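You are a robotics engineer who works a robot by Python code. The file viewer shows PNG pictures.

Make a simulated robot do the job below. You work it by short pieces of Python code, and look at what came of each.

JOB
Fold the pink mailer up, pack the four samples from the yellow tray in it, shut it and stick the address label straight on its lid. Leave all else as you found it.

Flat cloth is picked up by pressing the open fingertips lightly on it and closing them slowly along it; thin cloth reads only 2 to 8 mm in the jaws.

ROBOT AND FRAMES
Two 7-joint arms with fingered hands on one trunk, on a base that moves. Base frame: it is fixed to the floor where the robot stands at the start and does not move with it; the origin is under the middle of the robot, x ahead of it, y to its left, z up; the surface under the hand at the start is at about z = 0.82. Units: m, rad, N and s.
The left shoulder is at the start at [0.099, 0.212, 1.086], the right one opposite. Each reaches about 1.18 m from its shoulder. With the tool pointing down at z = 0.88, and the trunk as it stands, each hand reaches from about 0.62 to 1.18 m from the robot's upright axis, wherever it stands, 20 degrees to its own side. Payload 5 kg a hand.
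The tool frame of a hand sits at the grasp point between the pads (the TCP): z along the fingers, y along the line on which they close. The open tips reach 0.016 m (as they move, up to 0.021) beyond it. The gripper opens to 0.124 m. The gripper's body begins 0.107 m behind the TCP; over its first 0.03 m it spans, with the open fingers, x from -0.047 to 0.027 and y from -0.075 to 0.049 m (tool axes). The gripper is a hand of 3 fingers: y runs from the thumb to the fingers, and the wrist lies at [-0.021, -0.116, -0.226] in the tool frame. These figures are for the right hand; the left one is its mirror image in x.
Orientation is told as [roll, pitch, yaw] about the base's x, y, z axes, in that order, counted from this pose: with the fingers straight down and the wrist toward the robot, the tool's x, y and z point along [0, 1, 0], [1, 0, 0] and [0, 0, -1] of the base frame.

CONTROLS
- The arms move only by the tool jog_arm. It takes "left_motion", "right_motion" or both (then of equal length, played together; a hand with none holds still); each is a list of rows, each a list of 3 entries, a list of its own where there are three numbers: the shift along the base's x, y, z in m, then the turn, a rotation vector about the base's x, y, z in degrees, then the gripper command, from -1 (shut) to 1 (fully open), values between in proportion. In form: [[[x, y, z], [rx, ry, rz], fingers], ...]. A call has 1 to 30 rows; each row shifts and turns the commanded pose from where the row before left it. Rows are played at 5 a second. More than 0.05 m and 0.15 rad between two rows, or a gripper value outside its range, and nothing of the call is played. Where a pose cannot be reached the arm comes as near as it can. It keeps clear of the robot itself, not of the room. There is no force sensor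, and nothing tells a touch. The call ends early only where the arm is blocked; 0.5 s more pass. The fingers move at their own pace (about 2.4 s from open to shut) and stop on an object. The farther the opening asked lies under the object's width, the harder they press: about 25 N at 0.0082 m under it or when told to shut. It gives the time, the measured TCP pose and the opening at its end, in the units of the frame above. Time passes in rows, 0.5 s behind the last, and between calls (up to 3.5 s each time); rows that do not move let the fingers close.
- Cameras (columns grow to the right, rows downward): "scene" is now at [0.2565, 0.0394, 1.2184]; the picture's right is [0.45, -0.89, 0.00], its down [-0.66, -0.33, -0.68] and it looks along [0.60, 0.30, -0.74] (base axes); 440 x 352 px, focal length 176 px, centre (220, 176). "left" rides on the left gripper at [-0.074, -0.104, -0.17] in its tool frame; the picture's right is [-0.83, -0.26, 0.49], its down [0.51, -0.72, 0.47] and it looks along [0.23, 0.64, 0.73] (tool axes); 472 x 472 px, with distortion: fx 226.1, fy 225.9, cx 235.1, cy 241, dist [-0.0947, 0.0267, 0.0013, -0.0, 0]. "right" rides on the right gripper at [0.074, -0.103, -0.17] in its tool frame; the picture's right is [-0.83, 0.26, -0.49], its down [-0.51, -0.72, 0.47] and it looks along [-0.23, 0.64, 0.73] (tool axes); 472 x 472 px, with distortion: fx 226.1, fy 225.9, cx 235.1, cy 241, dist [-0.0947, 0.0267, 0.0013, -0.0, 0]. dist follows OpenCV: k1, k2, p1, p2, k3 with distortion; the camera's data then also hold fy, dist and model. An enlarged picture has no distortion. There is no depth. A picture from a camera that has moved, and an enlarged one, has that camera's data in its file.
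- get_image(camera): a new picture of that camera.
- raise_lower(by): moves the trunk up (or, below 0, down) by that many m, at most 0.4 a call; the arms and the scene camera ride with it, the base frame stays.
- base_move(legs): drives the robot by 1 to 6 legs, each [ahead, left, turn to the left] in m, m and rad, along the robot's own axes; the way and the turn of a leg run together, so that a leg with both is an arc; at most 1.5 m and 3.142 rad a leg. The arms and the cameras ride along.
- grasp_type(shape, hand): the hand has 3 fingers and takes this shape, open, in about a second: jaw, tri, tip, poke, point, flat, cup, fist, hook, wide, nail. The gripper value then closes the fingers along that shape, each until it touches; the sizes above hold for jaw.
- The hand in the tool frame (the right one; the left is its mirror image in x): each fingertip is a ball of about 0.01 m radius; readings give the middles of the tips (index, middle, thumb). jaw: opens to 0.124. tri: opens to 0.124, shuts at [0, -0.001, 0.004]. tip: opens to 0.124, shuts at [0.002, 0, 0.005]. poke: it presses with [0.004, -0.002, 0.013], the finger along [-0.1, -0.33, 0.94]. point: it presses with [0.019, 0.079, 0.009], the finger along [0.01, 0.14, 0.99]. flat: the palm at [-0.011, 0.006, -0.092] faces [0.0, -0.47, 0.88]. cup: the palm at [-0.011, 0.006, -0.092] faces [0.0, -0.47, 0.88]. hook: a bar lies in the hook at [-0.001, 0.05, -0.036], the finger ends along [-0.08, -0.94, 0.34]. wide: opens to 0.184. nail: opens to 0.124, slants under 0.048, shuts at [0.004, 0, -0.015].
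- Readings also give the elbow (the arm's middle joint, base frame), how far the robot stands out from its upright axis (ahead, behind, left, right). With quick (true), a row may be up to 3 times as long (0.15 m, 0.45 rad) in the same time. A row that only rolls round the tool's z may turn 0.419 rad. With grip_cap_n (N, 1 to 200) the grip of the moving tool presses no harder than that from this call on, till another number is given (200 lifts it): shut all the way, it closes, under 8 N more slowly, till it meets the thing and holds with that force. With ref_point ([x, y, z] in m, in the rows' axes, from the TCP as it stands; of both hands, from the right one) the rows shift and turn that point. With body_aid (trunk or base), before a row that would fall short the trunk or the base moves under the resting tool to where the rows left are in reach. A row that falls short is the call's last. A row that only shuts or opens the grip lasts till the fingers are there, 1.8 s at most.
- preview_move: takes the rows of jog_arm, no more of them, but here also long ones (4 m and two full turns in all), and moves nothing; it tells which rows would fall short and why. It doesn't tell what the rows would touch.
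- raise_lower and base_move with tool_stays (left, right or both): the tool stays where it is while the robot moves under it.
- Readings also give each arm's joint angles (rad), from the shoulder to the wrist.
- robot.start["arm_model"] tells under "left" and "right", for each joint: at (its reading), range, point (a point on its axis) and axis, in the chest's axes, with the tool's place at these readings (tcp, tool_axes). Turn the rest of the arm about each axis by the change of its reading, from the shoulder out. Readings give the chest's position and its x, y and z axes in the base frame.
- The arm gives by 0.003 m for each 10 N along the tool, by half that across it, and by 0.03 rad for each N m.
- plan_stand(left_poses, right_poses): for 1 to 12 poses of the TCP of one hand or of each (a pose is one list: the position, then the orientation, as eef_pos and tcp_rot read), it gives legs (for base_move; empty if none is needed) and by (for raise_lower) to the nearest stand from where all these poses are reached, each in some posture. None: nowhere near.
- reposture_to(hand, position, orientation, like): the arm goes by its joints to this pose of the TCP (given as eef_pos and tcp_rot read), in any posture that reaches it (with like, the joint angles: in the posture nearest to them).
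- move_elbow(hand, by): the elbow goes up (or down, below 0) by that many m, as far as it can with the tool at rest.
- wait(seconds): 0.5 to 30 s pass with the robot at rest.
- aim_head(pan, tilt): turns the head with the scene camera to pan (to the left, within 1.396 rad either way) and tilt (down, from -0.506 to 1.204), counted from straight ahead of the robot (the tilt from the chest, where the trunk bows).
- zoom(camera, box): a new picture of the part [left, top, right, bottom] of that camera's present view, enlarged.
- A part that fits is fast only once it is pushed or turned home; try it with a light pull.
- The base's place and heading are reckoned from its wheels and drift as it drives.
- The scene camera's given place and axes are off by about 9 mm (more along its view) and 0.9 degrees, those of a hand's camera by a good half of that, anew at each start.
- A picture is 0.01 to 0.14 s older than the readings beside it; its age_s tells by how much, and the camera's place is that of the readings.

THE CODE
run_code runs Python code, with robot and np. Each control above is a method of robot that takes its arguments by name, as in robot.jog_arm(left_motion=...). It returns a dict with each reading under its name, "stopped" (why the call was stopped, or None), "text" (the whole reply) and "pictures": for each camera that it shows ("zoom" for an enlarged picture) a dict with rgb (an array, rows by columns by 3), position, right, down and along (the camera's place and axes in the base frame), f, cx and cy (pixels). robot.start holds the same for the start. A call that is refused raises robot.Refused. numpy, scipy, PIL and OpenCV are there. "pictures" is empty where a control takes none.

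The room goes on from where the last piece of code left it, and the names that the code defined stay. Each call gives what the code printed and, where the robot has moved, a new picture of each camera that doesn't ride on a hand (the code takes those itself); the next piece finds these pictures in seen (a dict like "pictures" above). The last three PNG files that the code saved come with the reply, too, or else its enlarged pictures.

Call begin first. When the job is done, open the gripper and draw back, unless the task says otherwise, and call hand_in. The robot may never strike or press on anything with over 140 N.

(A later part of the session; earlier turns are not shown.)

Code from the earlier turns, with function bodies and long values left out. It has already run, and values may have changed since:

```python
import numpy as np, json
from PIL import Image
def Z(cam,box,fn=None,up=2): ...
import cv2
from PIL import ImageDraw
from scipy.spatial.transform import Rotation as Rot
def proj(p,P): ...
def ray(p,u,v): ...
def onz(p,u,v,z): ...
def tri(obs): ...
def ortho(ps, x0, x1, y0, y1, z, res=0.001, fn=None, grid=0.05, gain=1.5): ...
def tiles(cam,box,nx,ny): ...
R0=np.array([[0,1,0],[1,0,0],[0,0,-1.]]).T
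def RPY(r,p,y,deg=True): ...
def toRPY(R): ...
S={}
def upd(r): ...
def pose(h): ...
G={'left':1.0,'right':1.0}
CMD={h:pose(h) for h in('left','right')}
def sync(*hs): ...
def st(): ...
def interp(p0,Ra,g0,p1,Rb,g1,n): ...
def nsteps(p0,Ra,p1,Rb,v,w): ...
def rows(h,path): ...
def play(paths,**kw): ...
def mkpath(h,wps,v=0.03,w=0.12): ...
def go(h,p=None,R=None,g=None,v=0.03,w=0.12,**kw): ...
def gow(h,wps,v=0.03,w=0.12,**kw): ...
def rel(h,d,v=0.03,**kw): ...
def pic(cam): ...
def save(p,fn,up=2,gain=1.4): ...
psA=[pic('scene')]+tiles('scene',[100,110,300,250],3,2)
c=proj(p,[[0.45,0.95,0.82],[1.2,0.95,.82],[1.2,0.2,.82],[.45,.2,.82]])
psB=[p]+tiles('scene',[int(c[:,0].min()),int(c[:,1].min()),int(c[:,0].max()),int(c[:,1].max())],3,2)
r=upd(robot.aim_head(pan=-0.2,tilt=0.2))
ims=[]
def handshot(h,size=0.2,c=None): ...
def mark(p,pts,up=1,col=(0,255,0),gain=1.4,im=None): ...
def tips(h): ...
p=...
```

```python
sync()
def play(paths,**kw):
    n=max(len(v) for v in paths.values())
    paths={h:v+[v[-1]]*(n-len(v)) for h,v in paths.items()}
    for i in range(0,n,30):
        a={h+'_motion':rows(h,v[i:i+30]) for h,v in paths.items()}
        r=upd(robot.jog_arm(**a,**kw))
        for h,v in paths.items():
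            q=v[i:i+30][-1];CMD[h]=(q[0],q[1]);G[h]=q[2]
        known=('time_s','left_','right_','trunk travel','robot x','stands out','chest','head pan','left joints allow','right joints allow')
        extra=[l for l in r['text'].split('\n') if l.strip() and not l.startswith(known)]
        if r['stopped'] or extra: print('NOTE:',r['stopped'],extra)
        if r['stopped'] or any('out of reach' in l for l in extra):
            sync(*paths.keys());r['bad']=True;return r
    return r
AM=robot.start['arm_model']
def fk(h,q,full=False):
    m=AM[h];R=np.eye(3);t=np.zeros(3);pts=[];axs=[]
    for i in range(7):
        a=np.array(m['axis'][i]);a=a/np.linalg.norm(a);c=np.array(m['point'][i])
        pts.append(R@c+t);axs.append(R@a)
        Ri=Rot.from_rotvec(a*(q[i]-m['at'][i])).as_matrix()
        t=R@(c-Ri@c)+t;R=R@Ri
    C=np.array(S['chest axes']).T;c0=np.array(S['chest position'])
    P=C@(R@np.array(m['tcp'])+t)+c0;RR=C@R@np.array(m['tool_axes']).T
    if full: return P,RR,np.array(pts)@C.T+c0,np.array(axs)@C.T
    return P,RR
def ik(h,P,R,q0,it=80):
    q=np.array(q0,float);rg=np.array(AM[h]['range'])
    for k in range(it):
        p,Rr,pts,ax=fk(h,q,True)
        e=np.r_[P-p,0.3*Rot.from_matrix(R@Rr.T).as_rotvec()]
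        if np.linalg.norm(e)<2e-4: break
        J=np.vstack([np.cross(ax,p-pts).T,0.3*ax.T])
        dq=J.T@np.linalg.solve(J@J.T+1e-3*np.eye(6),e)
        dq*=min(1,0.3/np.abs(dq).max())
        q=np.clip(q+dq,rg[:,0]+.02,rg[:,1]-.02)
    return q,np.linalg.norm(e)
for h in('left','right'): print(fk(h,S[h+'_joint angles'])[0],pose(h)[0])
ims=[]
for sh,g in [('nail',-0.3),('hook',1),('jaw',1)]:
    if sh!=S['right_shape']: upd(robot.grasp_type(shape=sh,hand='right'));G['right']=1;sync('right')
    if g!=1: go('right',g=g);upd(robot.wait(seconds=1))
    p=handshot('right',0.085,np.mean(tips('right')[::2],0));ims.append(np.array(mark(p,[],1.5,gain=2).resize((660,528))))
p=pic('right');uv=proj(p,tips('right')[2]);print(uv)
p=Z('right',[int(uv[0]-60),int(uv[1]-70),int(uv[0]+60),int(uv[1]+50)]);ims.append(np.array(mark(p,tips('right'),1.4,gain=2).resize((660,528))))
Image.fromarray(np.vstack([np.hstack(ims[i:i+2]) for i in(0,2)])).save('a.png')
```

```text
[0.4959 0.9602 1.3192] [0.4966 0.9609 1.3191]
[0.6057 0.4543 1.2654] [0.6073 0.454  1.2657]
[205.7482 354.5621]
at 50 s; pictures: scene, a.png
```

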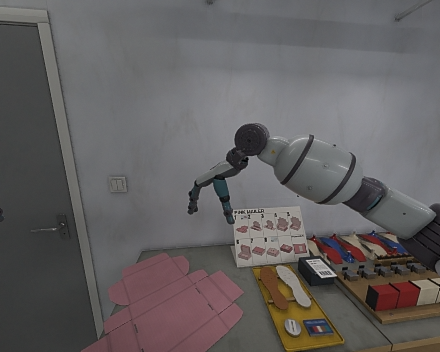

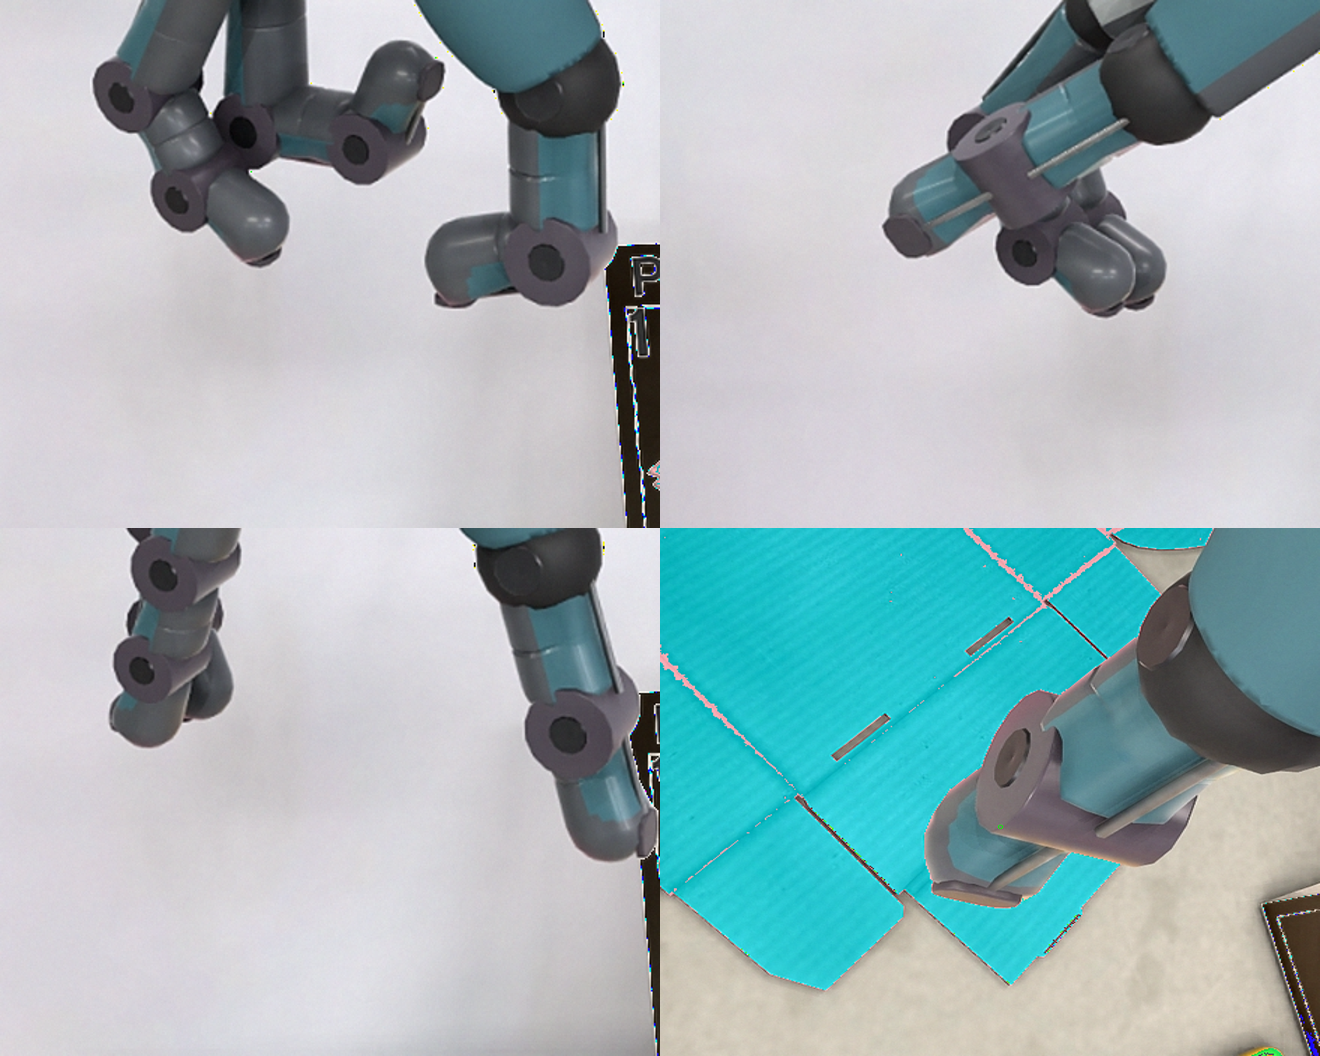

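```python
def mark(p,pts,up=1,col=(0,255,0),gain=1.4,im=None):
    if im is None: im=Image.fromarray(np.clip(p['rgb']*float(gain),0,255).astype(np.uint8)).resize((int(p['rgb'].shape[1]*up),int(p['rgb'].shape[0]*up)),Image.BICUBIC)
    d=ImageDraw.Draw(im)
    for q in pts:
        u,v=proj(p,q)*up;d.ellipse([u-2,v-2,u+2,v+2],outline=col)
    return im
yb=S['robot x, y, heading'][1]
M=np.diag([1,-1,1.])
def mirror(P,R): return np.array([P[0],2*yb-P[1],P[2]]),M@R@np.diag([-1,1,1.])
# find the mirror mapping
ql=np.array(S['left_joint angles']);Pl,Rl,ptl,axl=fk('left',ql,True)
import itertools
for sg in itertools.product([1,-1],repeat=4):
    q=ql*np.array([1,1,sg[0],1,sg[1],sg[2],sg[3]])
    P,R=fk('right',q);Pm,Rm=mirror(Pl,Rl)
    e=np.linalg.norm(P-Pm)+Rot.from_matrix(R@Rm.T).magnitude()
    if e<0.3: print(sg,e)
rng=np.random.default_rng(0)
def sols(h,P,R,n=40):
    rg=np.array(AM[h]['range']);out=[]
    for k in range(n):
        q,e=ik(h,P,R,rng.uniform(rg[:,0],rg[:,1]))
        if e<1e-3: out.append((np.min(np.minimum(q-rg[:,0],rg[:,1]-q)),q,fk(h,q,True)[2][3]))
    return sorted(out,key=lambda a:-a[0])
for m,q,el in sols('right',np.array([0.65,0.45,0.95]),RPY(0,0,45))[:14]: print(round(m,2),q.round(2),el.round(2))
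print(robot.preview_move(right_motion=[[[0,0,-0.3],[0,0,0],1]])['text'])
```

```text
(1, 1, 1, 1) 0.0018929725305417361
0.74 [ 1.92  0.8  -1.72  1.78  1.32 -0.76  0.28] [0.31 0.01 1.26]
0.39 [ 1.02  0.3  -0.33  1.78  0.74 -1.62 -0.24] [0.25 0.2  0.93]
0.29 [ 0.98  0.16 -0.19  1.78  0.61 -1.71 -0.37] [0.24 0.26 0.9 ]
0.13 [ 1.01  0.26 -0.29  1.78 -2.44  1.64  2.87] [0.25 0.22 0.92]
0.13 [ 1.85  0.81 -1.63  1.78 -1.85  0.81 -2.88] [0.31 0.01 1.24]
0.05 [ 1.59  0.79 -1.28  1.78 -1.94  1.   -2.96] [0.3  0.02 1.16]
0.04 [-1.11  2.36  1.27  1.78  1.36 -0.68  0.31] [0.32 0.02 1.29]
0.02 [ 0.97 -0.15  0.09  1.78 -2.84  1.86  2.48] [0.24 0.4  0.9 ]
0.02 [ 1.51  0.77 -1.17  1.78 -1.98  1.06 -2.98] [0.29 0.02 1.13]
0.02 [-0.74  2.55  0.72  1.78 -1.58  0.31 -2.75] [0.34 0.08 1.43]
0.02 [ 1.06  0.4  -0.44  1.78 -2.32  1.53  2.98] [0.26 0.16 0.95]
0.02 [ 2.47  0.52 -2.55  1.78 -1.48  0.21 -2.76] [0.34 0.11 1.46]
0.02 [ 0.97 -0.15  0.09  1.78 -2.84  1.86  2.48] [0.24 0.4  0.9 ]
0.02 [-1.13  2.35  1.3   1.78  1.35 -0.7   0.31] [0.32 0.02 1.29]
every row is in reach
right fingertips at the last pose, as now bent (base frame): [[0.643, 0.517, 0.961], [0.662, 0.501, 0.96], [0.558, 0.405, 0.961]]
at 50 s; pictures: scene
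```

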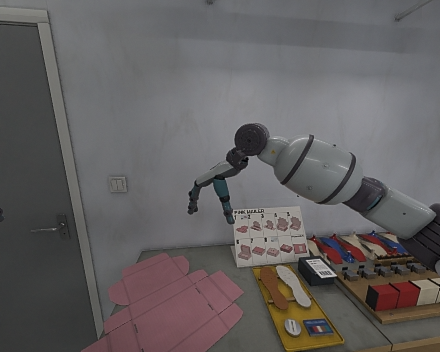

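```python
def repos(h,P,R,like=None):
    kw={} if like is None else {'like':[float(a) for a in like]}
    r=upd(robot.reposture_to(hand=h,position=[float(a) for a in P],orientation=[float(a) for a in toRPY(R)],**kw));sync(h);return r
r=repos('right',[0.55,0.35,1.22],RPY(0,0,40),[1.5,0.8,-1.1,1.9,1.3,-1.1,0.3]);print(r['text'])
upd(robot.aim_head(pan=0.0,tilt=0.8))
```

```text
time_s: 55.7
left_eef_pos: [0.4957, 0.9592, 1.3175]
left_tcp_rot: [-0.001, 0.0, 0.0]
left_width: 0.1239
left_shape: jaw
left_fingertips: [[-0.0096, 0.0709, 0.0038], [0.0152, 0.0718, 0.0045], [0.0006, -0.0721, 0.0017]]
left_joint angles: [0.384, 1.986, 0.351, 2.03, 1.726, -1.119, 0.627]
left_elbow: [-0.0081, 1.1865, 1.4868]
right_eef_pos: [0.5501, 0.3503, 1.2196]
right_tcp_rot: [0.004, -0.001, 0.699]
right_width: 0.1179
right_shape: jaw
right_fingertips: [[0.0089, 0.0702, 0.0043], [-0.0154, 0.071, 0.0049], [-0.0002, -0.0736, 0.0024]]
right_joint angles: [1.81, 1.023, -0.997, 2.026, 1.504, -1.377, 0.288]
right_elbow: [0.2309, -0.0614, 1.2592]
trunk travel left (down, up): [-0.474, 0.09]
robot x, y, heading: [-0.1024, 0.5433, -0.005]
stands out: [0.745, 0.26, 0.739, 0.697]
chest position: [-0.0633, 0.5426, 1.2912]
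chest axes: [[0.9205, 0.0006, -0.3908], [-0.0007, 1.0, 0.0001], [0.3908, 0.0002, 0.9205]]
head pan, tilt: [-0.201, 0.202]
at 57 s; pictures: scene
```

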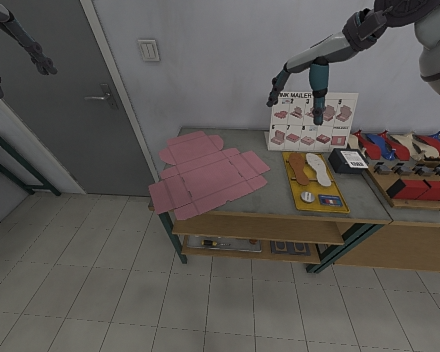

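```python
upd(robot.raise_lower(by=-0.12));sync()
F0=np.array([[0.671,0.718],[0.584,0.674],[0.791,0.489],[0.704,0.444],[0.549,0.508],[0.542,0.660],[0.666,0.420],[0.834,0.506],[0.709,0.745],[0.897,0.365],[0.742,0.289],[0.632,0.873],[0.480,0.793],[1.058,0.556],[0.884,0.890],[0.895,0.547],[0.778,0.770]])
F0=np.c_[F0,np.full(len(F0),0.822)]
OBS=[]
def collect(cam):
    p=pic(cam);h,w=p['rgb'].shape[:2];out={}
    for i,f in enumerate(F0):
        uv=proj(p,f);d=np.linalg.norm(f-p['position']);s=max(w/12,p['f']*0.06/d)
        sy=s*h/w
        if not(s*.6<uv[0]<w-s*.6 and sy*.6<uv[1]<h-sy*.6): continue
        if (f-p['position'])@p['along']/d<0.6: continue
        out[i]=Z(cam,[int(max(0,uv[0]-s)),int(max(0,uv[1]-sy)),int(min(w,uv[0]+s)),int(min(h,uv[1]+sy))],up=1)
    OBS.append((cam,p,out));print(cam,len(out));return p
collect('scene')
upd(robot.aim_head(pan=0.45,tilt=0.6));collect('scene')
upd(robot.aim_head(pan=-0.35,tilt=0.9));collect('scene')
upd(robot.aim_head(pan=0.05,tilt=0.75))
ims=[]
for P,rpy in [([0.55,0.38,1.05],(0,0,40)),([0.62,0.45,1.02],(0,15,70)),([0.56,0.50,1.0],(0,10,0)),([0.62,0.40,1.05],(-15,0,100)),([0.5,0.45,1.0],(0,-15,20))]:
    r=go('right',P,RPY(*rpy));upd(robot.wait(seconds=1));st();ims.append(collect('right')['rgb'])
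go('right',[0.5,0.2,1.1],RPY(0,0,20))
for P,rpy in [([0.55,0.85,1.05],(0,0,-40)),([0.62,0.78,1.02],(0,15,-70)),([0.56,0.70,1.0],(0,10,0)),([0.65,0.85,1.05],(15,0,-100)),([0.5,0.75,1.0],(0,-15,-20))]:
    r=go('left',P,RPY(*rpy));upd(robot.wait(seconds=1));st();ims.append(collect('left')['rgb'])
go('left',[0.5,0.9,1.1],RPY(0,0,-20))
save(np.vstack([np.hstack(ims[:5]),np.hstack(ims[5:])]),'a.png',0.7)
```

```text
scene 17
scene 17
scene 17
left [0.4968 0.9608 1.1995] [ 0.1 -0.1  0.1] w 0.1239 jaw err mm [1.3 1.  0.3] deg [-0.   0.1  0. ]
right [0.5509 0.3812 1.0492] [-0.2  0.3 40. ] w 0.1179 jaw err mm [ 0.9  1.2 -0.8] deg [-0.4  0.1 -0. ]
right 17
left [0.4968 0.9609 1.1995] [ 0.1 -0.1  0.1] w 0.1239 jaw err mm [1.3 1.1 0.3] deg [-0.   0.1  0. ]
right [0.6199 0.4509 1.0185] [ 0.1 15.4 70.1] w 0.1179 jaw err mm [-0.1  0.9 -1.5] deg [-0.3  0.2  0.1]
right 17
left [0.4967 0.9608 1.1995] [ 0.1 -0.1  0.1] w 0.1239 jaw err mm [1.2 1.  0.3] deg [-0.   0.1  0. ]
right [0.5602 0.4998 0.9998] [-0.1  9.9 -0.2] w 0.1179 jaw err mm [ 0.2 -0.2 -0.2] deg [-0.1 -0.1 -0.2]
right 15
left [0.4967 0.9608 1.1995] [ 0.1 -0.1  0.1] w 0.1239 jaw err mm [1.2 1.  0.3] deg [-0.   0.1  0. ]
right [0.6186 0.4004 1.0486] [-14.9   0.  100. ] w 0.1179 jaw err mm [-1.4  0.4 -1.4] deg [-0.   0.1 -0. ]
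right 17
left [0.4967 0.9608 1.1995] [ 0.1 -0.1  0.1] w 0.1239 jaw err mm [1.2 1.  0.3] deg [-0.   0.1  0. ]
right [0.5002 0.4526 1.0001] [ -0.1 -15.   20.1] w 0.1179 jaw err mm [0.2 2.6 0.1] deg [-0.1  0.   0.1]
right 16
left [0.5521 0.8515 1.0502] [ -0.2   0.2 -39.9] w 0.1239 jaw err mm [2.1 1.5 0.2] deg [0.  0.3 0.1]
right [0.4992 0.2012 1.0993] [ 0.2  0.3 20. ] w 0.1179 jaw err mm [-0.8  1.2 -0.7] deg [ 0.1  0.3 -0. ]
left 17
left [0.6201 0.7823 1.0182] [  0.1  15.4 -69.8] w 0.1239 jaw err mm [ 0.1  2.3 -1.8] deg [0.4 0.1 0.1]
right [0.4983 0.201  1.0993] [ 0.   0.1 19.9] w 0.1179 jaw err mm [-1.7  1.  -0.7] deg [-0.   0.1 -0.1]
left 17
left [0.5616 0.7014 1.0002] [ 0.1 10.2  0.1] w 0.1239 jaw err mm [1.6 1.4 0.2] deg [0.1 0.2 0. ]
right [0.498  0.2014 1.0993] [ 0.   0.1 19.9] w 0.1179 jaw err mm [-2.   1.4 -0.7] deg [-0.   0.1 -0.1]
left 17
left [0.6503 0.8507 1.0473] [  15.2    0.3 -100. ] w 0.1239 jaw err mm [ 0.3  0.7 -2.7] deg [ 0.2 -0.3  0. ]
right [0.498  0.2014 1.0993] [ 0.   0.1 19.9] w 0.1179 jaw err mm [-2.   1.4 -0.7] deg [-0.   0.1 -0.1]
left 17
left [0.5002 0.7515 0.9985] [ -0.1 -14.8 -19.9] w 0.1239 jaw err mm [ 0.2  1.5 -1.5] deg [0.  0.2 0. ]
right [0.4988 0.2009 1.0991] [ 0.   0.1 19.9] w 0.1179 jaw err mm [-1.2  0.9 -0.9] deg [-0.   0.1 -0.1]
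left 17
at 102 s; pictures: scene, a.png
```

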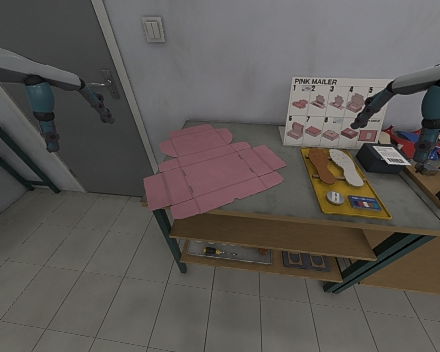

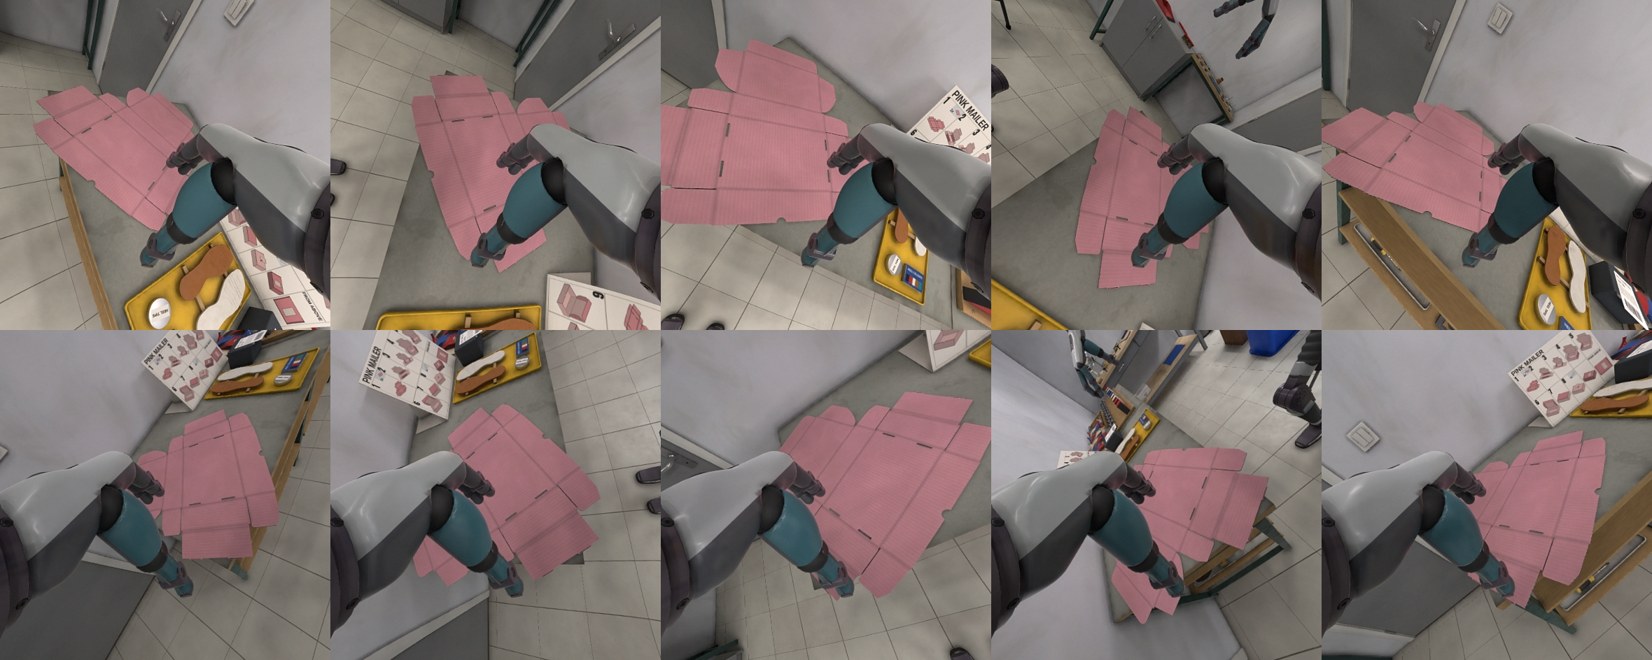

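```python
from scipy.optimize import least_squares
def patch(p,c,half,res=0.0004):
    n=int(round(half/res));a=np.arange(-n,n+1)*res
    X,Y=np.meshgrid(c[0]+a,c[1]+a,indexing='ij');P=np.stack([X,Y,np.full_like(X,c[2])],-1)
    uv=proj(p,P).astype(np.float32)
    im=cv2.remap(p['rgb'],uv[...,0]-0.5,uv[...,1]-0.5,cv2.INTER_LINEAR).astype(np.float32)
    return im
def pinkness(im):
    k=(im[...,0]-im[...,1])/(im.sum(-1)+20)
    return np.clip((k-0.03)/0.07,0,1).astype(np.float32)
ref=OBS[0][2]
MEAS=[]
for j,(cam,p,out) in enumerate(OBS):
    row=[]
    for i,z in out.items():
        T=pinkness(patch(ref[i],F0[i],0.024));I=pinkness(patch(z,F0[i],0.05))
        m=cv2.matchTemplate(I,T,cv2.TM_CCOEFF_NORMED);a,b=np.unravel_index(m.argmax(),m.shape)
        d=(np.array([a,b])-(m.shape[0]-1)/2)*0.0004
        row.append('%d:%.2f(%.0f,%.0f)'%(i,m.max(),d[0]*1e3,d[1]*1e3))
        if m.max()>0.72:
            q=F0[i]+np.r_[d,0];uv=proj(z,q);MEAS.append((cam,j,i,z,uv))
    print(cam,' '.join(row))
CAL={c:np.zeros(6) for c in('scene','left','right')}
def corr(p,cam,d=None):
    d=CAL[cam] if d is None else d
    A=np.array([p['right'],p['down'],p['along']]).T
    B=A@Rot.from_rotvec(d[3:]).as_matrix();q=dict(p)
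    q['position']=np.asarray(p['position'])+A@d[:3];q['right'],q['down'],q['along']=B.T;return q
cams=['scene','left','right']
def res(x):
    F=x[18:].reshape(-1,3);r=[]
    for cam,j,i,z,uv in MEAS:
        k=cams.index(cam);q=corr(z,cam,x[6*k:6*k+6])
        r+=list((proj(q,F[i])-uv)/z['f']/0.002)
    r+=list(x[:3]/0.007)+list(x[3:6]/0.012)
    for k in(1,2): r+=list(x[6*k:6*k+3]/0.004)+list(x[6*k+3:6*k+6]/0.008)
    r+=list((F[:,2]-F[:,2].mean())/0.002)
    return np.array(r)
sol=least_squares(res,np.r_[np.zeros(18),F0.ravel()],loss='soft_l1',x_scale=0.001)
for k,c in enumerate(cams): print(c,sol.x[6*k:6*k+3]*1e3,np.degrees(sol.x[6*k+3:6*k+6]))
print(sol.x[18:].reshape(-1,3));rr=res(sol.x)[:2*len(MEAS)];print(len(MEAS),np.median(np.abs(rr)),np.percentile(np.abs(rr),90))
```

```text
scene 0:1.00(0,0) 1:1.00(0,0) 2:1.00(0,0) 3:1.00(0,0) 4:1.00(0,0) 5:1.00(0,0) 6:1.00(0,0) 7:1.00(0,0) 8:1.00(0,0) 9:1.00(0,0) 10:1.00(0,0) 11:1.00(0,0) 12:1.00(0,0) 13:1.00(0,0) 14:1.00(0,0) 15:1.00(0,0) 16:1.00(0,0)
scene 0:0.99(6,8) 1:0.99(4,7) 2:0.98(4,5) 3:0.98(4,6) 4:1.00(3,6) 5:0.80(4,8) 6:0.91(3,5) 7:0.65(5,6) 8:0.71(7,8) 9:1.00(4,5) 10:1.00(3,5) 11:1.00(7,10) 12:1.00(4,9) 13:1.00(8,5) 14:1.00(10,10) 15:0.99(6,6) 16:0.99(8,8)
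scene 0:0.99(-7,-6) 1:0.99(-6,-5) 2:0.98(-7,-4) 3:0.98(-6,-4) 4:1.00(-5,-4) 5:0.80(-5,-5) 6:0.96(-5,-3) 7:0.68(-8,-4) 8:0.76(-8,-6) 9:1.00(-8,-2) 10:1.00(-6,-2) 11:1.00(-7,-7) 12:1.00(-5,-6) 13:1.00(-12,-4) 14:1.00(-10,-8) 15:0.99(-9,-4) 16:0.99(-8,-6)
right 0:0.96(-10,8) 1:0.96(-10,6) 2:0.65(-18,7) 3:0.91(-11,9) 4:0.99(-8,6) 5:0.49(-8,6) 6:0.75(-12,8) 7:0.15(6,26) 8:0.57(-13,7) 9:0.00(-26,-26) 10:0.89(-14,24) 11:1.00(-10,9) 12:0.98(-10,7) 13:0.63(-12,4) 14:1.00(-13,12) 15:0.71(1,26) 16:0.96(-12,8)
right 0:0.96(-14,8) 1:0.96(-12,7) 2:0.10(-26,26) 3:0.87(-15,9) 4:0.99(-10,7) 5:0.56(-10,6) 6:0.65(-15,9) 7:0.01(26,26) 8:0.63(-16,6) 9:0.99(-22,15) 10:0.99(-16,15) 11:0.99(-14,9) 12:0.98(-12,7) 13:0.00(-26,-26) 14:1.00(-17,10) 15:0.02(-14,-26) 16:0.95(-15,8)
right 0:0.95(-10,6) 1:0.95(-8,5) 2:0.88(-12,9) 3:0.92(-10,8) 4:0.99(-7,6) 5:0.55(-10,3) 6:0.46(-3,12) 7:0.45(-16,9) 8:0.63(-12,5) 9:0.77(3,-26) 10:0.05(26,-25) 13:0.99(-17,11) 14:0.99(-12,9) 15:0.96(-14,10) 16:0.94(-10,6)
right 0:0.92(-13,8) 1:0.92(-12,8) 2:0.39(-18,9) 3:0.90(-12,10) 4:0.99(-9,8) 5:0.46(-10,7) 6:0.73(-13,10) 7:0.09(-26,10) 8:0.16(9,-18) 9:0.99(-19,15) 10:0.99(-12,15) 11:1.00(-14,10) 12:0.98(-13,8) 13:0.99(-25,14) 14:0.67(-26,8) 15:0.09(1,-26) 16:0.47(7,-26)
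right 0:0.95(-8,8) 1:0.95(-7,7) 2:0.90(-9,11) 3:0.93(-8,10) 4:0.99(-6,7) 5:0.54(-8,4) 6:0.81(-8,10) 7:0.30(-13,14) 8:0.59(-10,8) 9:0.14(-16,26) 10:0.00(-26,-26) 11:1.00(-8,9) 13:1.00(-12,15) 14:1.00(-8,14) 15:0.98(-11,13) 16:0.97(-9,11)
left 0:0.97(-13,4) 1:0.97(-12,4) 2:0.94(-15,5) 3:0.95(-14,4) 4:0.99(-12,3) 5:0.56(-13,3) 6:0.57(-12,4) 7:0.48(-19,4) 8:0.65(-15,2) 9:1.00(-18,5) 10:0.99(-14,5) 11:0.91(-13,4) 12:0.82(-21,-2) 13:1.00(-22,5) 14:0.00(-26,-26) 15:0.95(-18,6) 16:0.94(-14,4)
left 0:0.96(-16,6) 1:0.97(-16,5) 2:0.80(-23,6) 3:0.95(-18,7) 4:0.99(-15,6) 5:0.57(-16,4) 6:0.64(-16,8) 7:0.10(-26,2) 8:0.62(-20,5) 9:1.00(-24,10) 10:0.99(-19,10) 11:0.99(-16,4) 12:0.98(-15,4) 13:0.00(-26,-26) 14:0.99(-22,4) 15:0.25(-26,26) 16:0.01(-26,-26)
left 0:0.96(-10,2) 1:0.97(-9,2) 2:0.87(-12,5) 3:0.92(-11,4) 4:0.99(-8,3) 5:0.55(-10,0) 6:0.58(-12,4) 7:0.46(-17,4) 8:0.61(-13,1) 9:0.99(-16,6) 10:0.99(-12,7) 11:0.01(-23,26) 12:0.64(-9,1) 13:0.99(-19,5) 14:0.85(-14,-14) 15:0.96(-16,6) 16:0.36(26,-26)
left 0:0.97(-16,8) 1:0.97(-14,8) 2:0.17(-6,21) 3:0.73(-19,10) 4:0.99(-14,8) 5:0.48(-13,8) 6:0.54(24,22) 7:0.09(-18,26) 8:0.70(-18,7) 9:1.00(21,22) 10:0.87(-19,14) 11:0.62(-15,7) 12:0.98(-14,6) 13:0.00(-26,-26) 14:0.99(-21,8) 15:0.00(-26,-26) 16:0.94(-18,9)
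left 0:0.97(-12,2) 1:0.97(-10,2) 2:0.93(-13,4) 3:0.94(-11,4) 4:0.99(-10,3) 5:0.55(-12,2) 6:0.67(-10,4) 7:0.34(-18,4) 8:0.60(-14,1) 9:1.00(-16,4) 10:0.99(-12,4) 11:1.00(22,9) 12:0.98(-10,2) 13:1.00(-19,4) 14:0.00(-26,-26) 15:0.97(-16,4) 16:0.42(26,-4)
scene [  1.126    2.668  -12.1671] [-0.3754 -0.636   0.0393]
left [-4.9845  0.9861 -6.7996] [-0.1791 -0.1022  0.0533]
right [ 0.3801 -2.6518 -9.436 ] [-0.4914  0.2214  0.0307]
[[0.6602 0.7262 0.8232]
 [0.5733 0.6812 0.8231]
 [0.7787 0.4964 0.8239]
 [0.6925 0.4502 0.8233]
 [0.5382 0.5135 0.8233]
 [0.5307 0.6667 0.8236]
 [0.6541 0.4258 0.823 ]
 [0.8214 0.5139 0.8236]
 [0.6977 0.7534 0.8236]
 [0.8822 0.3734 0.824 ]
 [0.7295 0.297  0.824 ]
 [0.6206 0.8825 0.8243]
 [0.4675 0.801  0.8239]
 [1.042  0.5653 0.8242]
 [0.872  0.9003 0.8239]
 [0.8819 0.5559 0.8233]
 [0.7677 0.7791 0.8229]]
151 0.29309045987375404 1.0395543852253466
at 102 s; pictures: none, as the robot has not moved
```

```python
for k,c in enumerate(cams): CAL[c]=sol.x[6*k:6*k+6].copy()
def pic(cam): return corr(robot.get_image(camera=cam)['pictures'][cam],cam)
def Z(cam,box,fn=None,up=2):
    p=corr(robot.zoom(camera=cam,box=[int(b) for b in box])['pictures']['zoom'],cam)
    if fn: save(p,fn,up)
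    return p
def frame(o,yaw):
    a=np.radians(yaw);return np.array(o,float),np.array([[np.cos(a),-np.sin(a),0],[np.sin(a),np.cos(a),0],[0,0,1]])
def orthoF(ps,Fr,x0,x1,y0,y1,z,res=0.001,fn=None,grid=0.05,gain=1.5,lab=1):
    o,A=Fr
    if isinstance(ps,dict): ps=[ps]
    qs=[]
    for p in ps:
        q=dict(p);q['position']=A.T@(np.asarray(p['position'])-o)
        for k in('right','down','along'): q[k]=A.T@np.asarray(p[k])
        qs.append(q)
    return ortho(qs,x0,x1,y0,y1,z,res,fn,grid,gain)
def region(cam,pts,nx=2,ny=2):
    p=pic(cam);h,w=p['rgb'].shape[:2];c=proj(p,pts);c=c[c[:,0]>-9000]
    b=[max(0,c[:,0].min()),max(0,c[:,1].min()),min(w,c[:,0].max()),min(h,c[:,1].max())]
    return [p]+tiles(cam,b,nx,ny)
ZT=0.8205
BOX=frame([0.676,0.590,ZT],27.3)
ps=region('scene',[[0.42,0.95,0.82],[1.15,0.95,.82],[1.15,0.22,.82],[.42,.22,.82]],3,2)
orthoF(ps,BOX,-0.2,0.45,-0.32,0.32,0.003,0.0005,'a.png',grid=0.05)
ortho(ps,0.4,1.2,0.15,0.95,0.8205,0.001,'b.png')
```

```text
at 102 s; pictures: a.png, b.png
```

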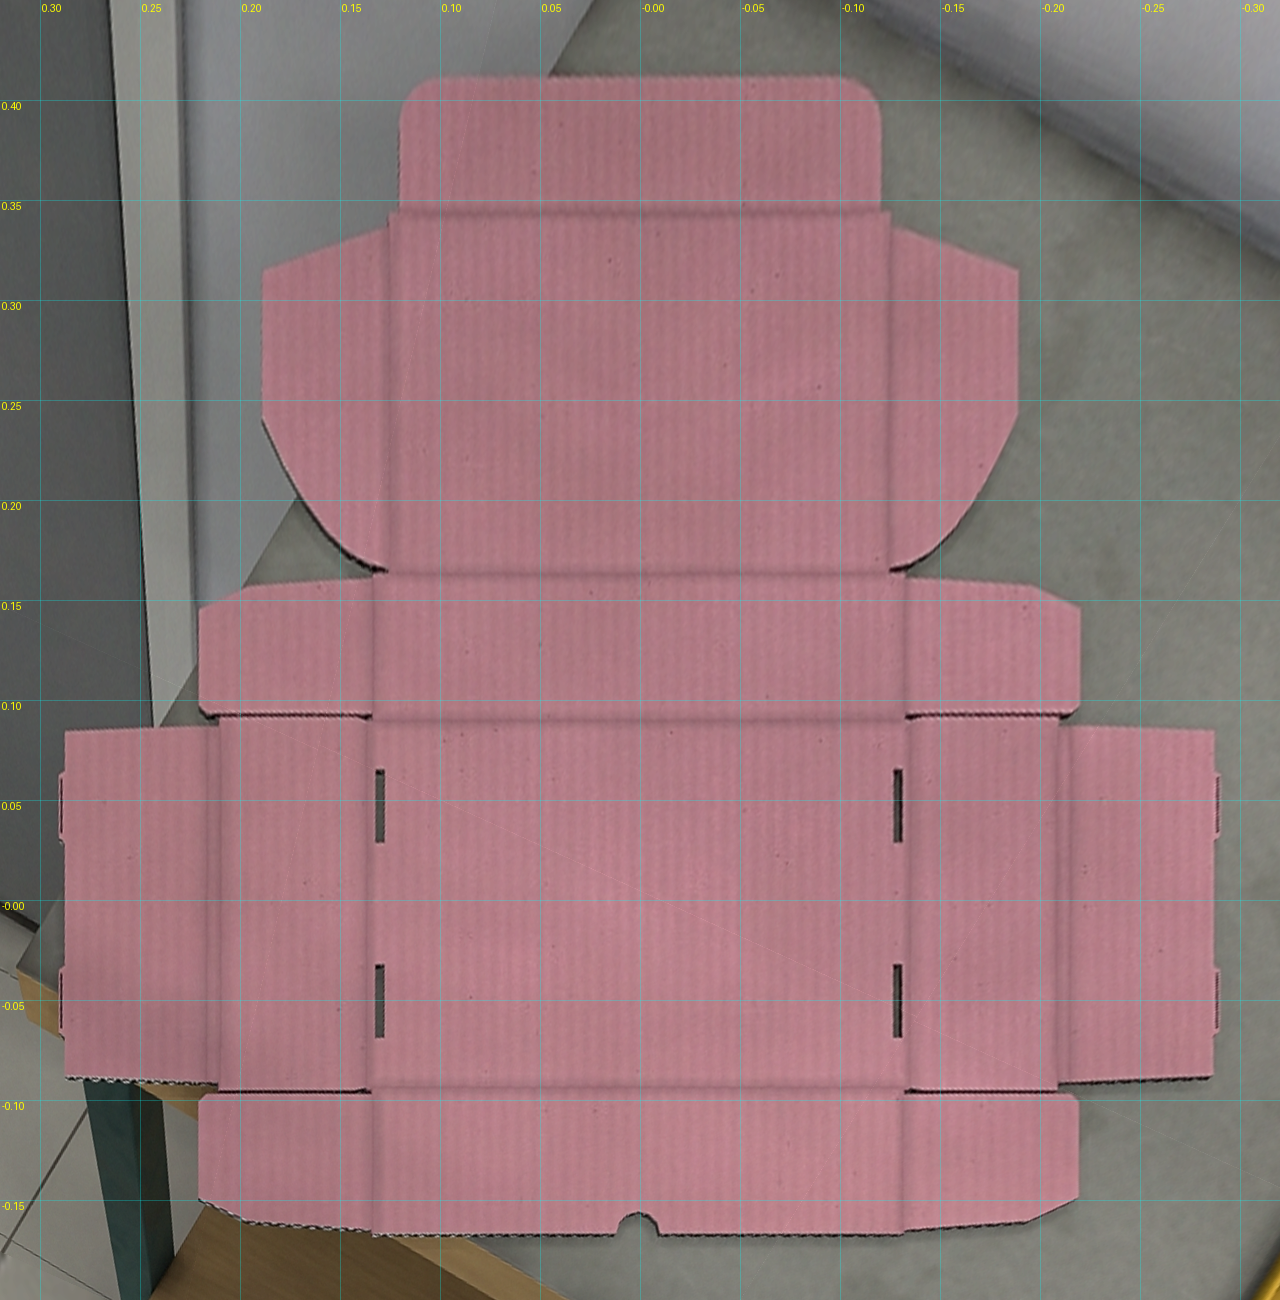

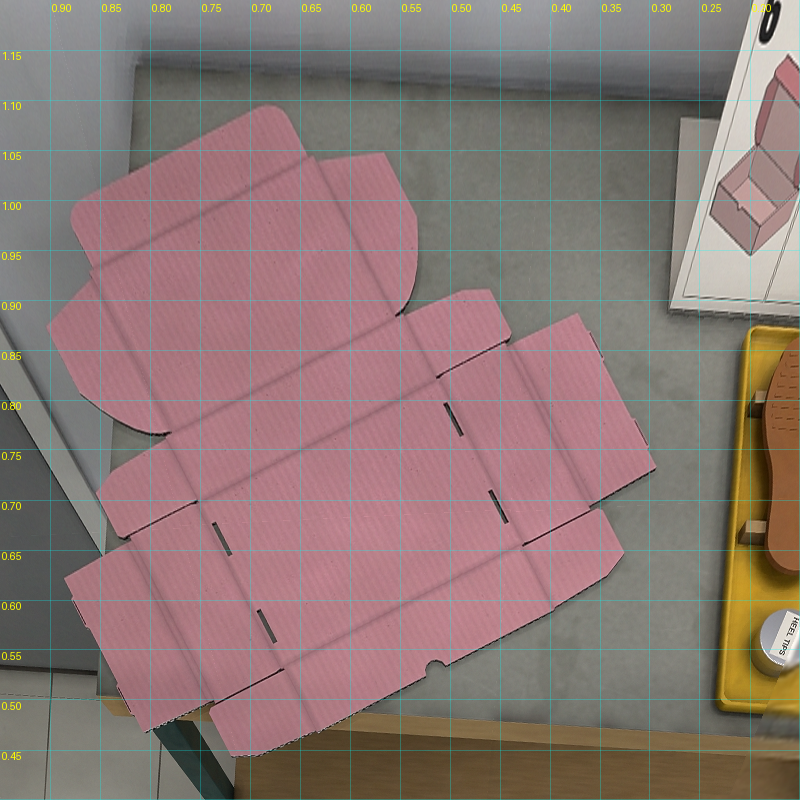

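```python
def symy(poly): return [(x,-y) for x,y in poly]
PAN={}
def addp(name,parent,poly,hp,hd): PAN[name]=dict(parent=parent,poly=np.array(poly,float),hp=None if hp is None else np.r_[hp,0.0015],hd=None if hd is None else np.r_[hd,0.])
addp('base',None,[(-.092,-.1365),(.092,-.1365),(.092,.1365),(-.092,.1365)],None,None)
addp('front','base',[(-.092,-.1325),(-.092,.1325),(-.166,.1325),(-.166,.011),(-.155,0),(-.166,-.011),(-.166,-.1325)],(-.092,0),(0,1))
addp('back','base',[(.092,-.1325),(.092,.1325),(.165,.1325),(.165,-.1325)],(.092,0),(0,-1))
addp('lid','back',[(.165,-.125),(.165,.125),(.345,.125),(.345,-.125)],(.165,0),(0,-1))
addp('tuck','lid',[(.345,-.12),(.345,.12),(.395,.12),(.408,.114),(.413,.10),(.413,-.10),(.408,-.114),(.395,-.12)],(.345,0),(0,-1))
for s,n in((1,'L'),(-1,'R')):
    f=(lambda P:P) if s==1 else symy
    addp('fe'+n,'front',f([(-.095,.1325),(-.095,.22),(-.148,.22),(-.159,.195),(-.164,.1325)]),(0,s*.1325),(s,0))
    addp('be'+n,'back',f([(.095,.1325),(.095,.22),(.148,.22),(.159,.195),(.163,.1325)]),(0,s*.1325),(s,0))
    addp('out'+n,'base',f([(-.093,.1365),(.093,.1365),(.093,.210),(-.093,.210)]),(0,s*.1365),(s,0))
    addp('str'+n,'out'+n,f([(-.089,.210),(.089,.210),(.089,.2165),(-.089,.2165)]),(0,s*.210),(s,0))
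    addp('in'+n,'str'+n,f([(-.089,.2165),(.089,.2165),(.087,.287),(-.087,.287)]),(0,s*.2165),(s,0))
    addp('dust'+n,'lid',f([(.167,.125),(.173,.143),(.19,.162),(.243,.189),(.317,.189),(.338,.125)]),(0,s*.125),(s,0))
ANG={k:0. for k in PAN}
def ptf(name,ang):
    q=PAN[name]
    if q['parent'] is None: return np.eye(3),np.zeros(3)
    R,t=ptf(q['parent'],ang);Ri=Rot.from_rotvec(q['hd']*np.radians(ang.get(name,0))).as_matrix()
    return R@Ri,R@(q['hp']-Ri@q['hp'])+t
def W(v,Fr=None):
    o,A=Fr or BOX;return np.asarray(v,float)@A.T+o
def L(v,Fr=None):
    o,A=Fr or BOX;return (np.asarray(v,float)-o)@A
def ppt(name,xy,ang=None,z=0.0015,Fr=None):
    R,t=ptf(name,ANG if ang is None else ang);xy=np.atleast_2d(xy)
    return W(np.c_[xy,np.full(len(xy),z)]@R.T+t,Fr).squeeze()
SLOTS=[[(sx*.031,sy*.1295),(sx*.067,sy*.1295)] for sx in(1,-1) for sy in(1,-1)]
def overlay(p,ang=None,up=2,Fr=None,pts=[],gain=1.4,names=None):
    im=mark(p,pts,up,gain=gain);d=ImageDraw.Draw(im,'RGBA')
    def line(P,col):
        P=np.vstack([np.linspace(a,b,6) for a,b in zip(P[:-1],P[1:])]);uv=proj(p,P)*up
        if (uv>-9000).all(): d.line([tuple(a) for a in uv],fill=col)
    for k,q in PAN.items():
        if names is not None and k not in names: continue
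        P=ppt(k,q['poly'],ang,Fr=Fr);line(np.vstack([P,P[:1]]),(0,255,255,150))
    for s in SLOTS: line(ppt('base',s,ang,0.003,Fr),(255,255,0,200))
    return im
BOX=frame(W([-0.0015,0.0005,0]),27.3)
TAB=frame([0.505,0.853,ZT],-3.6)
def zoomat(cam,c,size):
    p=pic(cam);h,w=p['rgb'].shape[:2];c=np.array(c,float);uv=proj(p,c);d=(c-p['position'])@p['along'];s=min(w/2,max(w/12,p['f']*size/d));sy=s*h/w
    u=np.clip(uv[0],s,w-s);v=np.clip(uv[1],sy,h-sy)
    return Z(cam,[u-s,v-sy,u+s,v+sy])
overlay(zoomat('scene',W([0.08,0,0]),0.36)).save('a.png')
def hp(r,p,y,Fr=None): return (Fr or BOX)[1]@RPY(r,p,y)
def chk(h,P,R,q0=None,base=None):
    P=np.array(P,float)
    if base is not None: P=P-np.r_[np.array(base)-np.array(S['robot x, y, heading'][:2]),0]
    q,e=ik(h,P,R,S[h+'_joint angles'] if q0 is None else q0,200);rg=np.array(AM[h]['range'])
    return 'err %.4f margin %.2f q %s'%(e,np.min(np.minimum(q-rg[:,0],rg[:,1]-q)),q.round(2))
B2=frame(W([0.07,-0.115,0],TAB),-3.6)
for b in[(-0.12,0.7),(-0.2,0.7),(-0.28,0.7)]:
    print(b)
    print(' Rstart',chk('right',W([0,0,0.018]),hp(0,0,70),base=b))
    print(' Rhold',chk('right',W([0.04,0,0.018],B2),hp(0,0,80,B2),base=b))
    print(' Lfront',chk('left',W([-0.29,0,-0.04],B2),hp(0,0,0,B2),base=b))
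    print(' Lleft',chk('left',W([0,0.35,-0.04],B2),hp(0,0,-90,B2),base=b))
    print(' Rright',chk('right',W([0,-0.3,0],B2),hp(0,0,90,B2),base=b))
    print(' Lback',chk('left',W([0.25,0.25,-0.04],B2),hp(0,0,-90,B2),base=b))
```

```text
(-0.12, 0.7)
 Rstart err 0.0000 margin 0.63 q [ 1.73  0.63 -1.11  1.39  1.76 -1.38 -1.05]
 Rhold err 0.0000 margin 0.80 q [ 1.71  0.58 -1.18  1.72  1.42 -1.14 -0.32]
 Lfront err 0.1218 margin 0.02 q [-0.99  2.55  0.95  2.49  0.47 -1.66  2.16]
 Lleft err 0.0002 margin 0.35 q [-0.8   2.11  0.93  1.47  2.46 -1.04 -1.62]
 Rright err 0.0001 margin 0.72 q [ 1.57  1.08 -1.07  1.79  1.83 -1.21 -0.95]
 Lback err 0.1677 margin 0.02 q [-1.13  2.55  1.46  0.49  2.31 -1.41 -1.69]
(-0.2, 0.7)
 Rstart err 0.0000 margin 0.56 q [ 1.8   0.47 -1.1   1.06  1.76 -1.45 -1.21]
 Rhold err 0.0000 margin 0.85 q [ 1.75  0.48 -1.16  1.46  1.49 -1.16 -0.49]
 Lfront err 0.0286 margin 0.02 q [-0.84  2.55  0.9   2.49  0.55 -1.43  2.1 ]
 Lleft err 0.0000 margin 0.24 q [-0.91  2.26  1.04  1.19  2.52 -1.15 -1.69]
 Rright err 0.0002 margin 0.72 q [ 1.63  0.93 -1.06  1.55  1.82 -1.29 -1.03]
 Lback err 0.3847 margin 0.02 q [-1.13  2.55  1.5   0.26  2.28 -1.48 -1.74]
(-0.28, 0.7)
 Rstart err 0.0002 margin 0.45 q [ 1.93  0.22 -1.1   0.48  1.74 -1.53 -1.5 ]
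 Rhold err 0.0002 margin 0.75 q [ 1.8   0.35 -1.14  1.15  1.54 -1.19 -0.68]
 Lfront err 0.0002 margin 0.04 q [-0.78  2.53  0.9   2.38  0.62 -1.26  1.99]
 Lleft err 0.0001 margin 0.11 q [-1.02  2.46  1.14  0.79  2.55 -1.32 -1.77]
 Rright err 0.0001 margin 0.64 q [ 1.7   0.77 -1.06  1.26  1.8  -1.37 -1.14]
 Lback err 0.4403 margin 0.02 q [-1.1   2.55  1.34  0.35  2.41 -1.33 -1.71]
at 102 s; pictures: a.png
```

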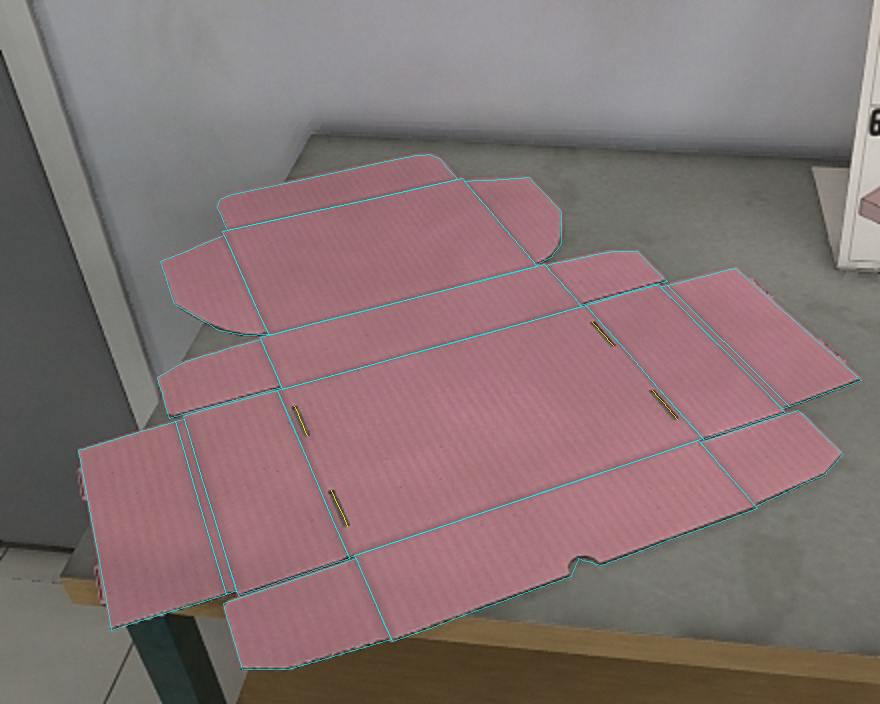

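```python
QN=np.array([1.6,0.75,-1.0,1.7,1.5,-1.25,-0.3])
def ikn(h,P,R,q0=None,it=150):
    q=np.array(QN if q0 is None else q0,float);rg=np.array(AM[h]['range']);mid=rg.mean(1);hw=(rg[:,1]-rg[:,0])/2
    for k in range(it):
        p,Rr,pts,ax=fk(h,q,True)
        e=np.r_[P-p,0.3*Rot.from_matrix(R@Rr.T).as_rotvec()]
        J=np.vstack([np.cross(ax,p-pts).T,0.3*ax.T]);Jp=J.T@np.linalg.inv(J@J.T+1e-4*np.eye(6))
        g=-((q-mid)/hw)**5*0.3 if k<it-20 else 0*q
        dq=Jp@e+(np.eye(7)-Jp@J)@g
        dq*=min(1,0.2/max(1e-9,np.abs(dq).max()))
        q=np.clip(q+dq,rg[:,0]+.02,rg[:,1]-.02)
    return q,np.linalg.norm(e)
def chk(h,P,R,q0=None,base=None,dz=0):
    P=np.array(P,float)-[0,0,dz]
    if base is not None: P=P-np.r_[np.array(base)-np.array(S['robot x, y, heading'][:2]),0]
    q,e=ikn(h,P,R,q0,80);rg=np.array(AM[h]['range'])
    return 'err %.4f margin %.2f q %s elb %s'%(e,np.min(np.minimum(q-rg[:,0],rg[:,1]-q)),q.round(2),fk(h,q,True)[2][3].round(2))
print(S['chest position'])
for b in[(-0.12,0.72),(-0.2,0.72)]:
    print(b)
    for yaw in(0,-30,-50):
        R=hp(0,0,yaw,B2);print(' Lfront',yaw,chk('left',W([-0.15,0.03,-0.02],B2)-R@[0.015,0.123,-0.015],R,base=b))
    for yaw in(-90,-60):
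        R=hp(0,0,yaw,B2);print(' Lleft',yaw,chk('left',W([0,0.2,-0.02],B2)-R@[0.015,0.123,-0.015],R,base=b))
        print(' Lback',yaw,chk('left',W([0.14,0.12,-0.02],B2)-R@[0.015,0.123,-0.015],R,base=b))
```

```text
[-0.0349, 0.5419, 1.1695]
(-0.12, 0.72)
 Lfront 0 err 0.0936 margin 0.02 q [ 1.61  0.74 -1.64  2.49  0.37 -1.84  1.69] elb [0.31 1.05 0.97]
 Lfront -30 err 0.0985 margin 0.02 q [ 1.22  1.12 -1.14  2.49  0.54 -1.25  0.88] elb [0.14 1.17 0.98]
 Lfront -50 err 0.0140 margin 0.02 q [ 1.2   1.22 -1.02  2.49  0.93 -0.98  0.32] elb [0.11 1.19 1.01]
 Lleft -90 err 0.0000 margin 0.64 q [ 1.48  1.04 -0.96  1.59  1.86 -1.37 -1.25] elb [0.2  1.15 1.01]
 Lback -90 err 0.0000 margin 0.59 q [ 1.67  0.71 -1.05  1.2   1.79 -1.42 -1.28] elb [0.33 1.04 1.  ]
 Lleft -60 err 0.0000 margin 0.57 q [ 1.23  1.23 -0.82  1.94  1.63 -1.   -0.61] elb [0.11 1.2  1.03]
 Lback -60 err 0.0000 margin 0.87 q [ 1.49  0.9  -0.96  1.64  1.52 -1.11 -0.57] elb [0.25 1.11 0.98]
(-0.2, 0.72)
 Lfront 0 err 0.0053 margin 0.02 q [ 1.68  0.77 -1.57  2.49  0.47 -1.68  1.6 ] elb [0.31 1.06 1.  ]
 Lfront -30 err 0.0000 margin 0.04 q [ 1.35  1.05 -1.15  2.47  0.67 -1.2   0.79] elb [0.18 1.15 0.98]
 Lfront -50 err 0.0000 margin 0.18 q [ 1.31  1.13 -1.04  2.34  1.05 -0.99  0.2 ] elb [0.15 1.17 1.  ]
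 Lleft -90 err 0.0000 margin 0.57 q [ 1.6   0.89 -1.02  1.32  1.85 -1.43 -1.34] elb [0.27 1.11 1.01]
 Lback -90 err 0.0000 margin 0.50 q [ 1.77  0.5  -1.03  0.78  1.74 -1.51 -1.46] elb [0.39 0.96 1.02]
 Lleft -60 err 0.0000 margin 0.78 q [ 1.36  1.08 -0.85  1.73  1.62 -1.1  -0.68] elb [0.18 1.16 1.  ]
 Lback -60 err 0.0000 margin 0.84 q [ 1.57  0.75 -0.96  1.38  1.53 -1.16 -0.7 ] elb [0.31 1.06 0.98]
at 102 s; pictures: none, as the robot has not moved
```

```python
x,y,th=S['robot x, y, heading']
upd(robot.base_move(legs=[[-0.19-x,0.72-y,-0.05-th]]));sync();print(S['robot x, y, heading'])
P=np.array([0.40,1.0,1.05]);R=RPY(0,0,-45);q,e=ikn('left',P,R);print(q,e)
r=repos('left',P,R,q);print(S['left_joint angles'],S['left_elbow'])
upd(robot.aim_head(pan=0.05,tilt=0.65))
def edgefit(ps,ang,names=None,Fr=None,free=('x','y','yaw'),verbose=True):
    # fit the model outline to the pink mask (distance transform of the mask border)
    Fr=Fr or BOX;yaw0=np.degrees(np.arctan2(Fr[1][1,0],Fr[1][0,0]))
    DT=[]
    for p in ps:
        m=(pinkness(cv2.GaussianBlur(p['rgb'],(0,0),0.8).astype(np.float32))>0.5).astype(np.uint8)
        DT.append(cv2.distanceTransform(1-m,cv2.DIST_L2,5)-cv2.distanceTransform(m,cv2.DIST_L2,5))
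    return DT
def slotfit(ps,Fr=None,which=range(4),srch=0.02,show=False):
    Fr=Fr or BOX;res=0.0004;src=[];dst=[]
    T=np.ones((int(0.05/res)|1,int(0.012/res)|1),np.float32);cx,cy=T.shape[0]//2,T.shape[1]//2
    T[cx-45:cx+46,cy-5:cy+6]=0;T=cv2.GaussianBlur(T,(0,0),1.5)
    for p in ps:
        for i in which:
            c=np.r_[np.mean(SLOTS[i],0),0.003];nx=cx+int(srch/res);ny=cy+int(srch/res)
            X,Y=np.meshgrid(c[0]+np.arange(-nx,nx+1)*res,c[1]+np.arange(-ny,ny+1)*res,indexing='ij')
            uv=proj(p,W(np.stack([X,Y,np.full_like(X,c[2])],-1),Fr)).astype(np.float32)
            im=cv2.remap(p['rgb'],uv[...,0]-0.5,uv[...,1]-0.5,cv2.INTER_LINEAR).astype(np.float32)
            m=cv2.matchTemplate(im[...,0].copy(),T,cv2.TM_CCOEFF_NORMED);a,b=np.unravel_index(m.argmax(),m.shape)
            d=(np.array([a,b])-(np.array(m.shape)-1)/2)*res
            print('slot',i,'score %.2f'%m.max(),(d*1e3).round(1))
            if m.max()>0.7: src.append(c[:2]);dst.append(c[:2]+d)
    src=np.array(src);dst=np.array(dst)
    if len(src)<2: print('too few');return Fr
    a=src-src.mean(0);b=dst-dst.mean(0);th=np.arctan2((a[:,0]*b[:,1]-a[:,1]*b[:,0]).sum(),(a*b).sum())
    Rm=np.array([[np.cos(th),-np.sin(th)],[np.sin(th),np.cos(th)]]);t=dst.mean(0)-Rm@src.mean(0)
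    F=frame(W([t[0],t[1],0],Fr),yawof(Fr)+np.degrees(th));print('box',F[0],yawof(F));return F
def yawof(Fr): return np.degrees(np.arctan2(Fr[1][1,0],Fr[1][0,0]))
old=BOX
BOX=slotfit([zoomat('scene',W([0,0,0]),0.2)])
overlay(zoomat('scene',W([0.08,0,0]),0.36)).save('a.png')
TAB=frame(W(L(TAB[0],old)),yawof(TAB)+yawof(BOX)-yawof(old));print(TAB[0],yawof(TAB))
```

```text
[-0.1891, 0.7235, -0.048]
[ 1.7032  1.4084 -0.81    2.2232  1.6743 -1.2312  0.0739] 2.3222699297333817e-16
[-1.147, 1.709, 2.079, 2.217, 1.726, -1.216, 0.072] [0.0327, 1.3948, 1.1435]
slot 0 score 0.96 [-0.8  0.4]
slot 1 score 0.97 [-1.2  0. ]
slot 2 score 0.97 [-0.4  0.8]
slot 3 score 0.97 [-0.4  0.4]
box [0.6736 0.5898 0.8205] 27.23204838939824
[0.5045 0.8532 0.8205] -3.6679516106017616
at 111 s; pictures: scene, a.png
```

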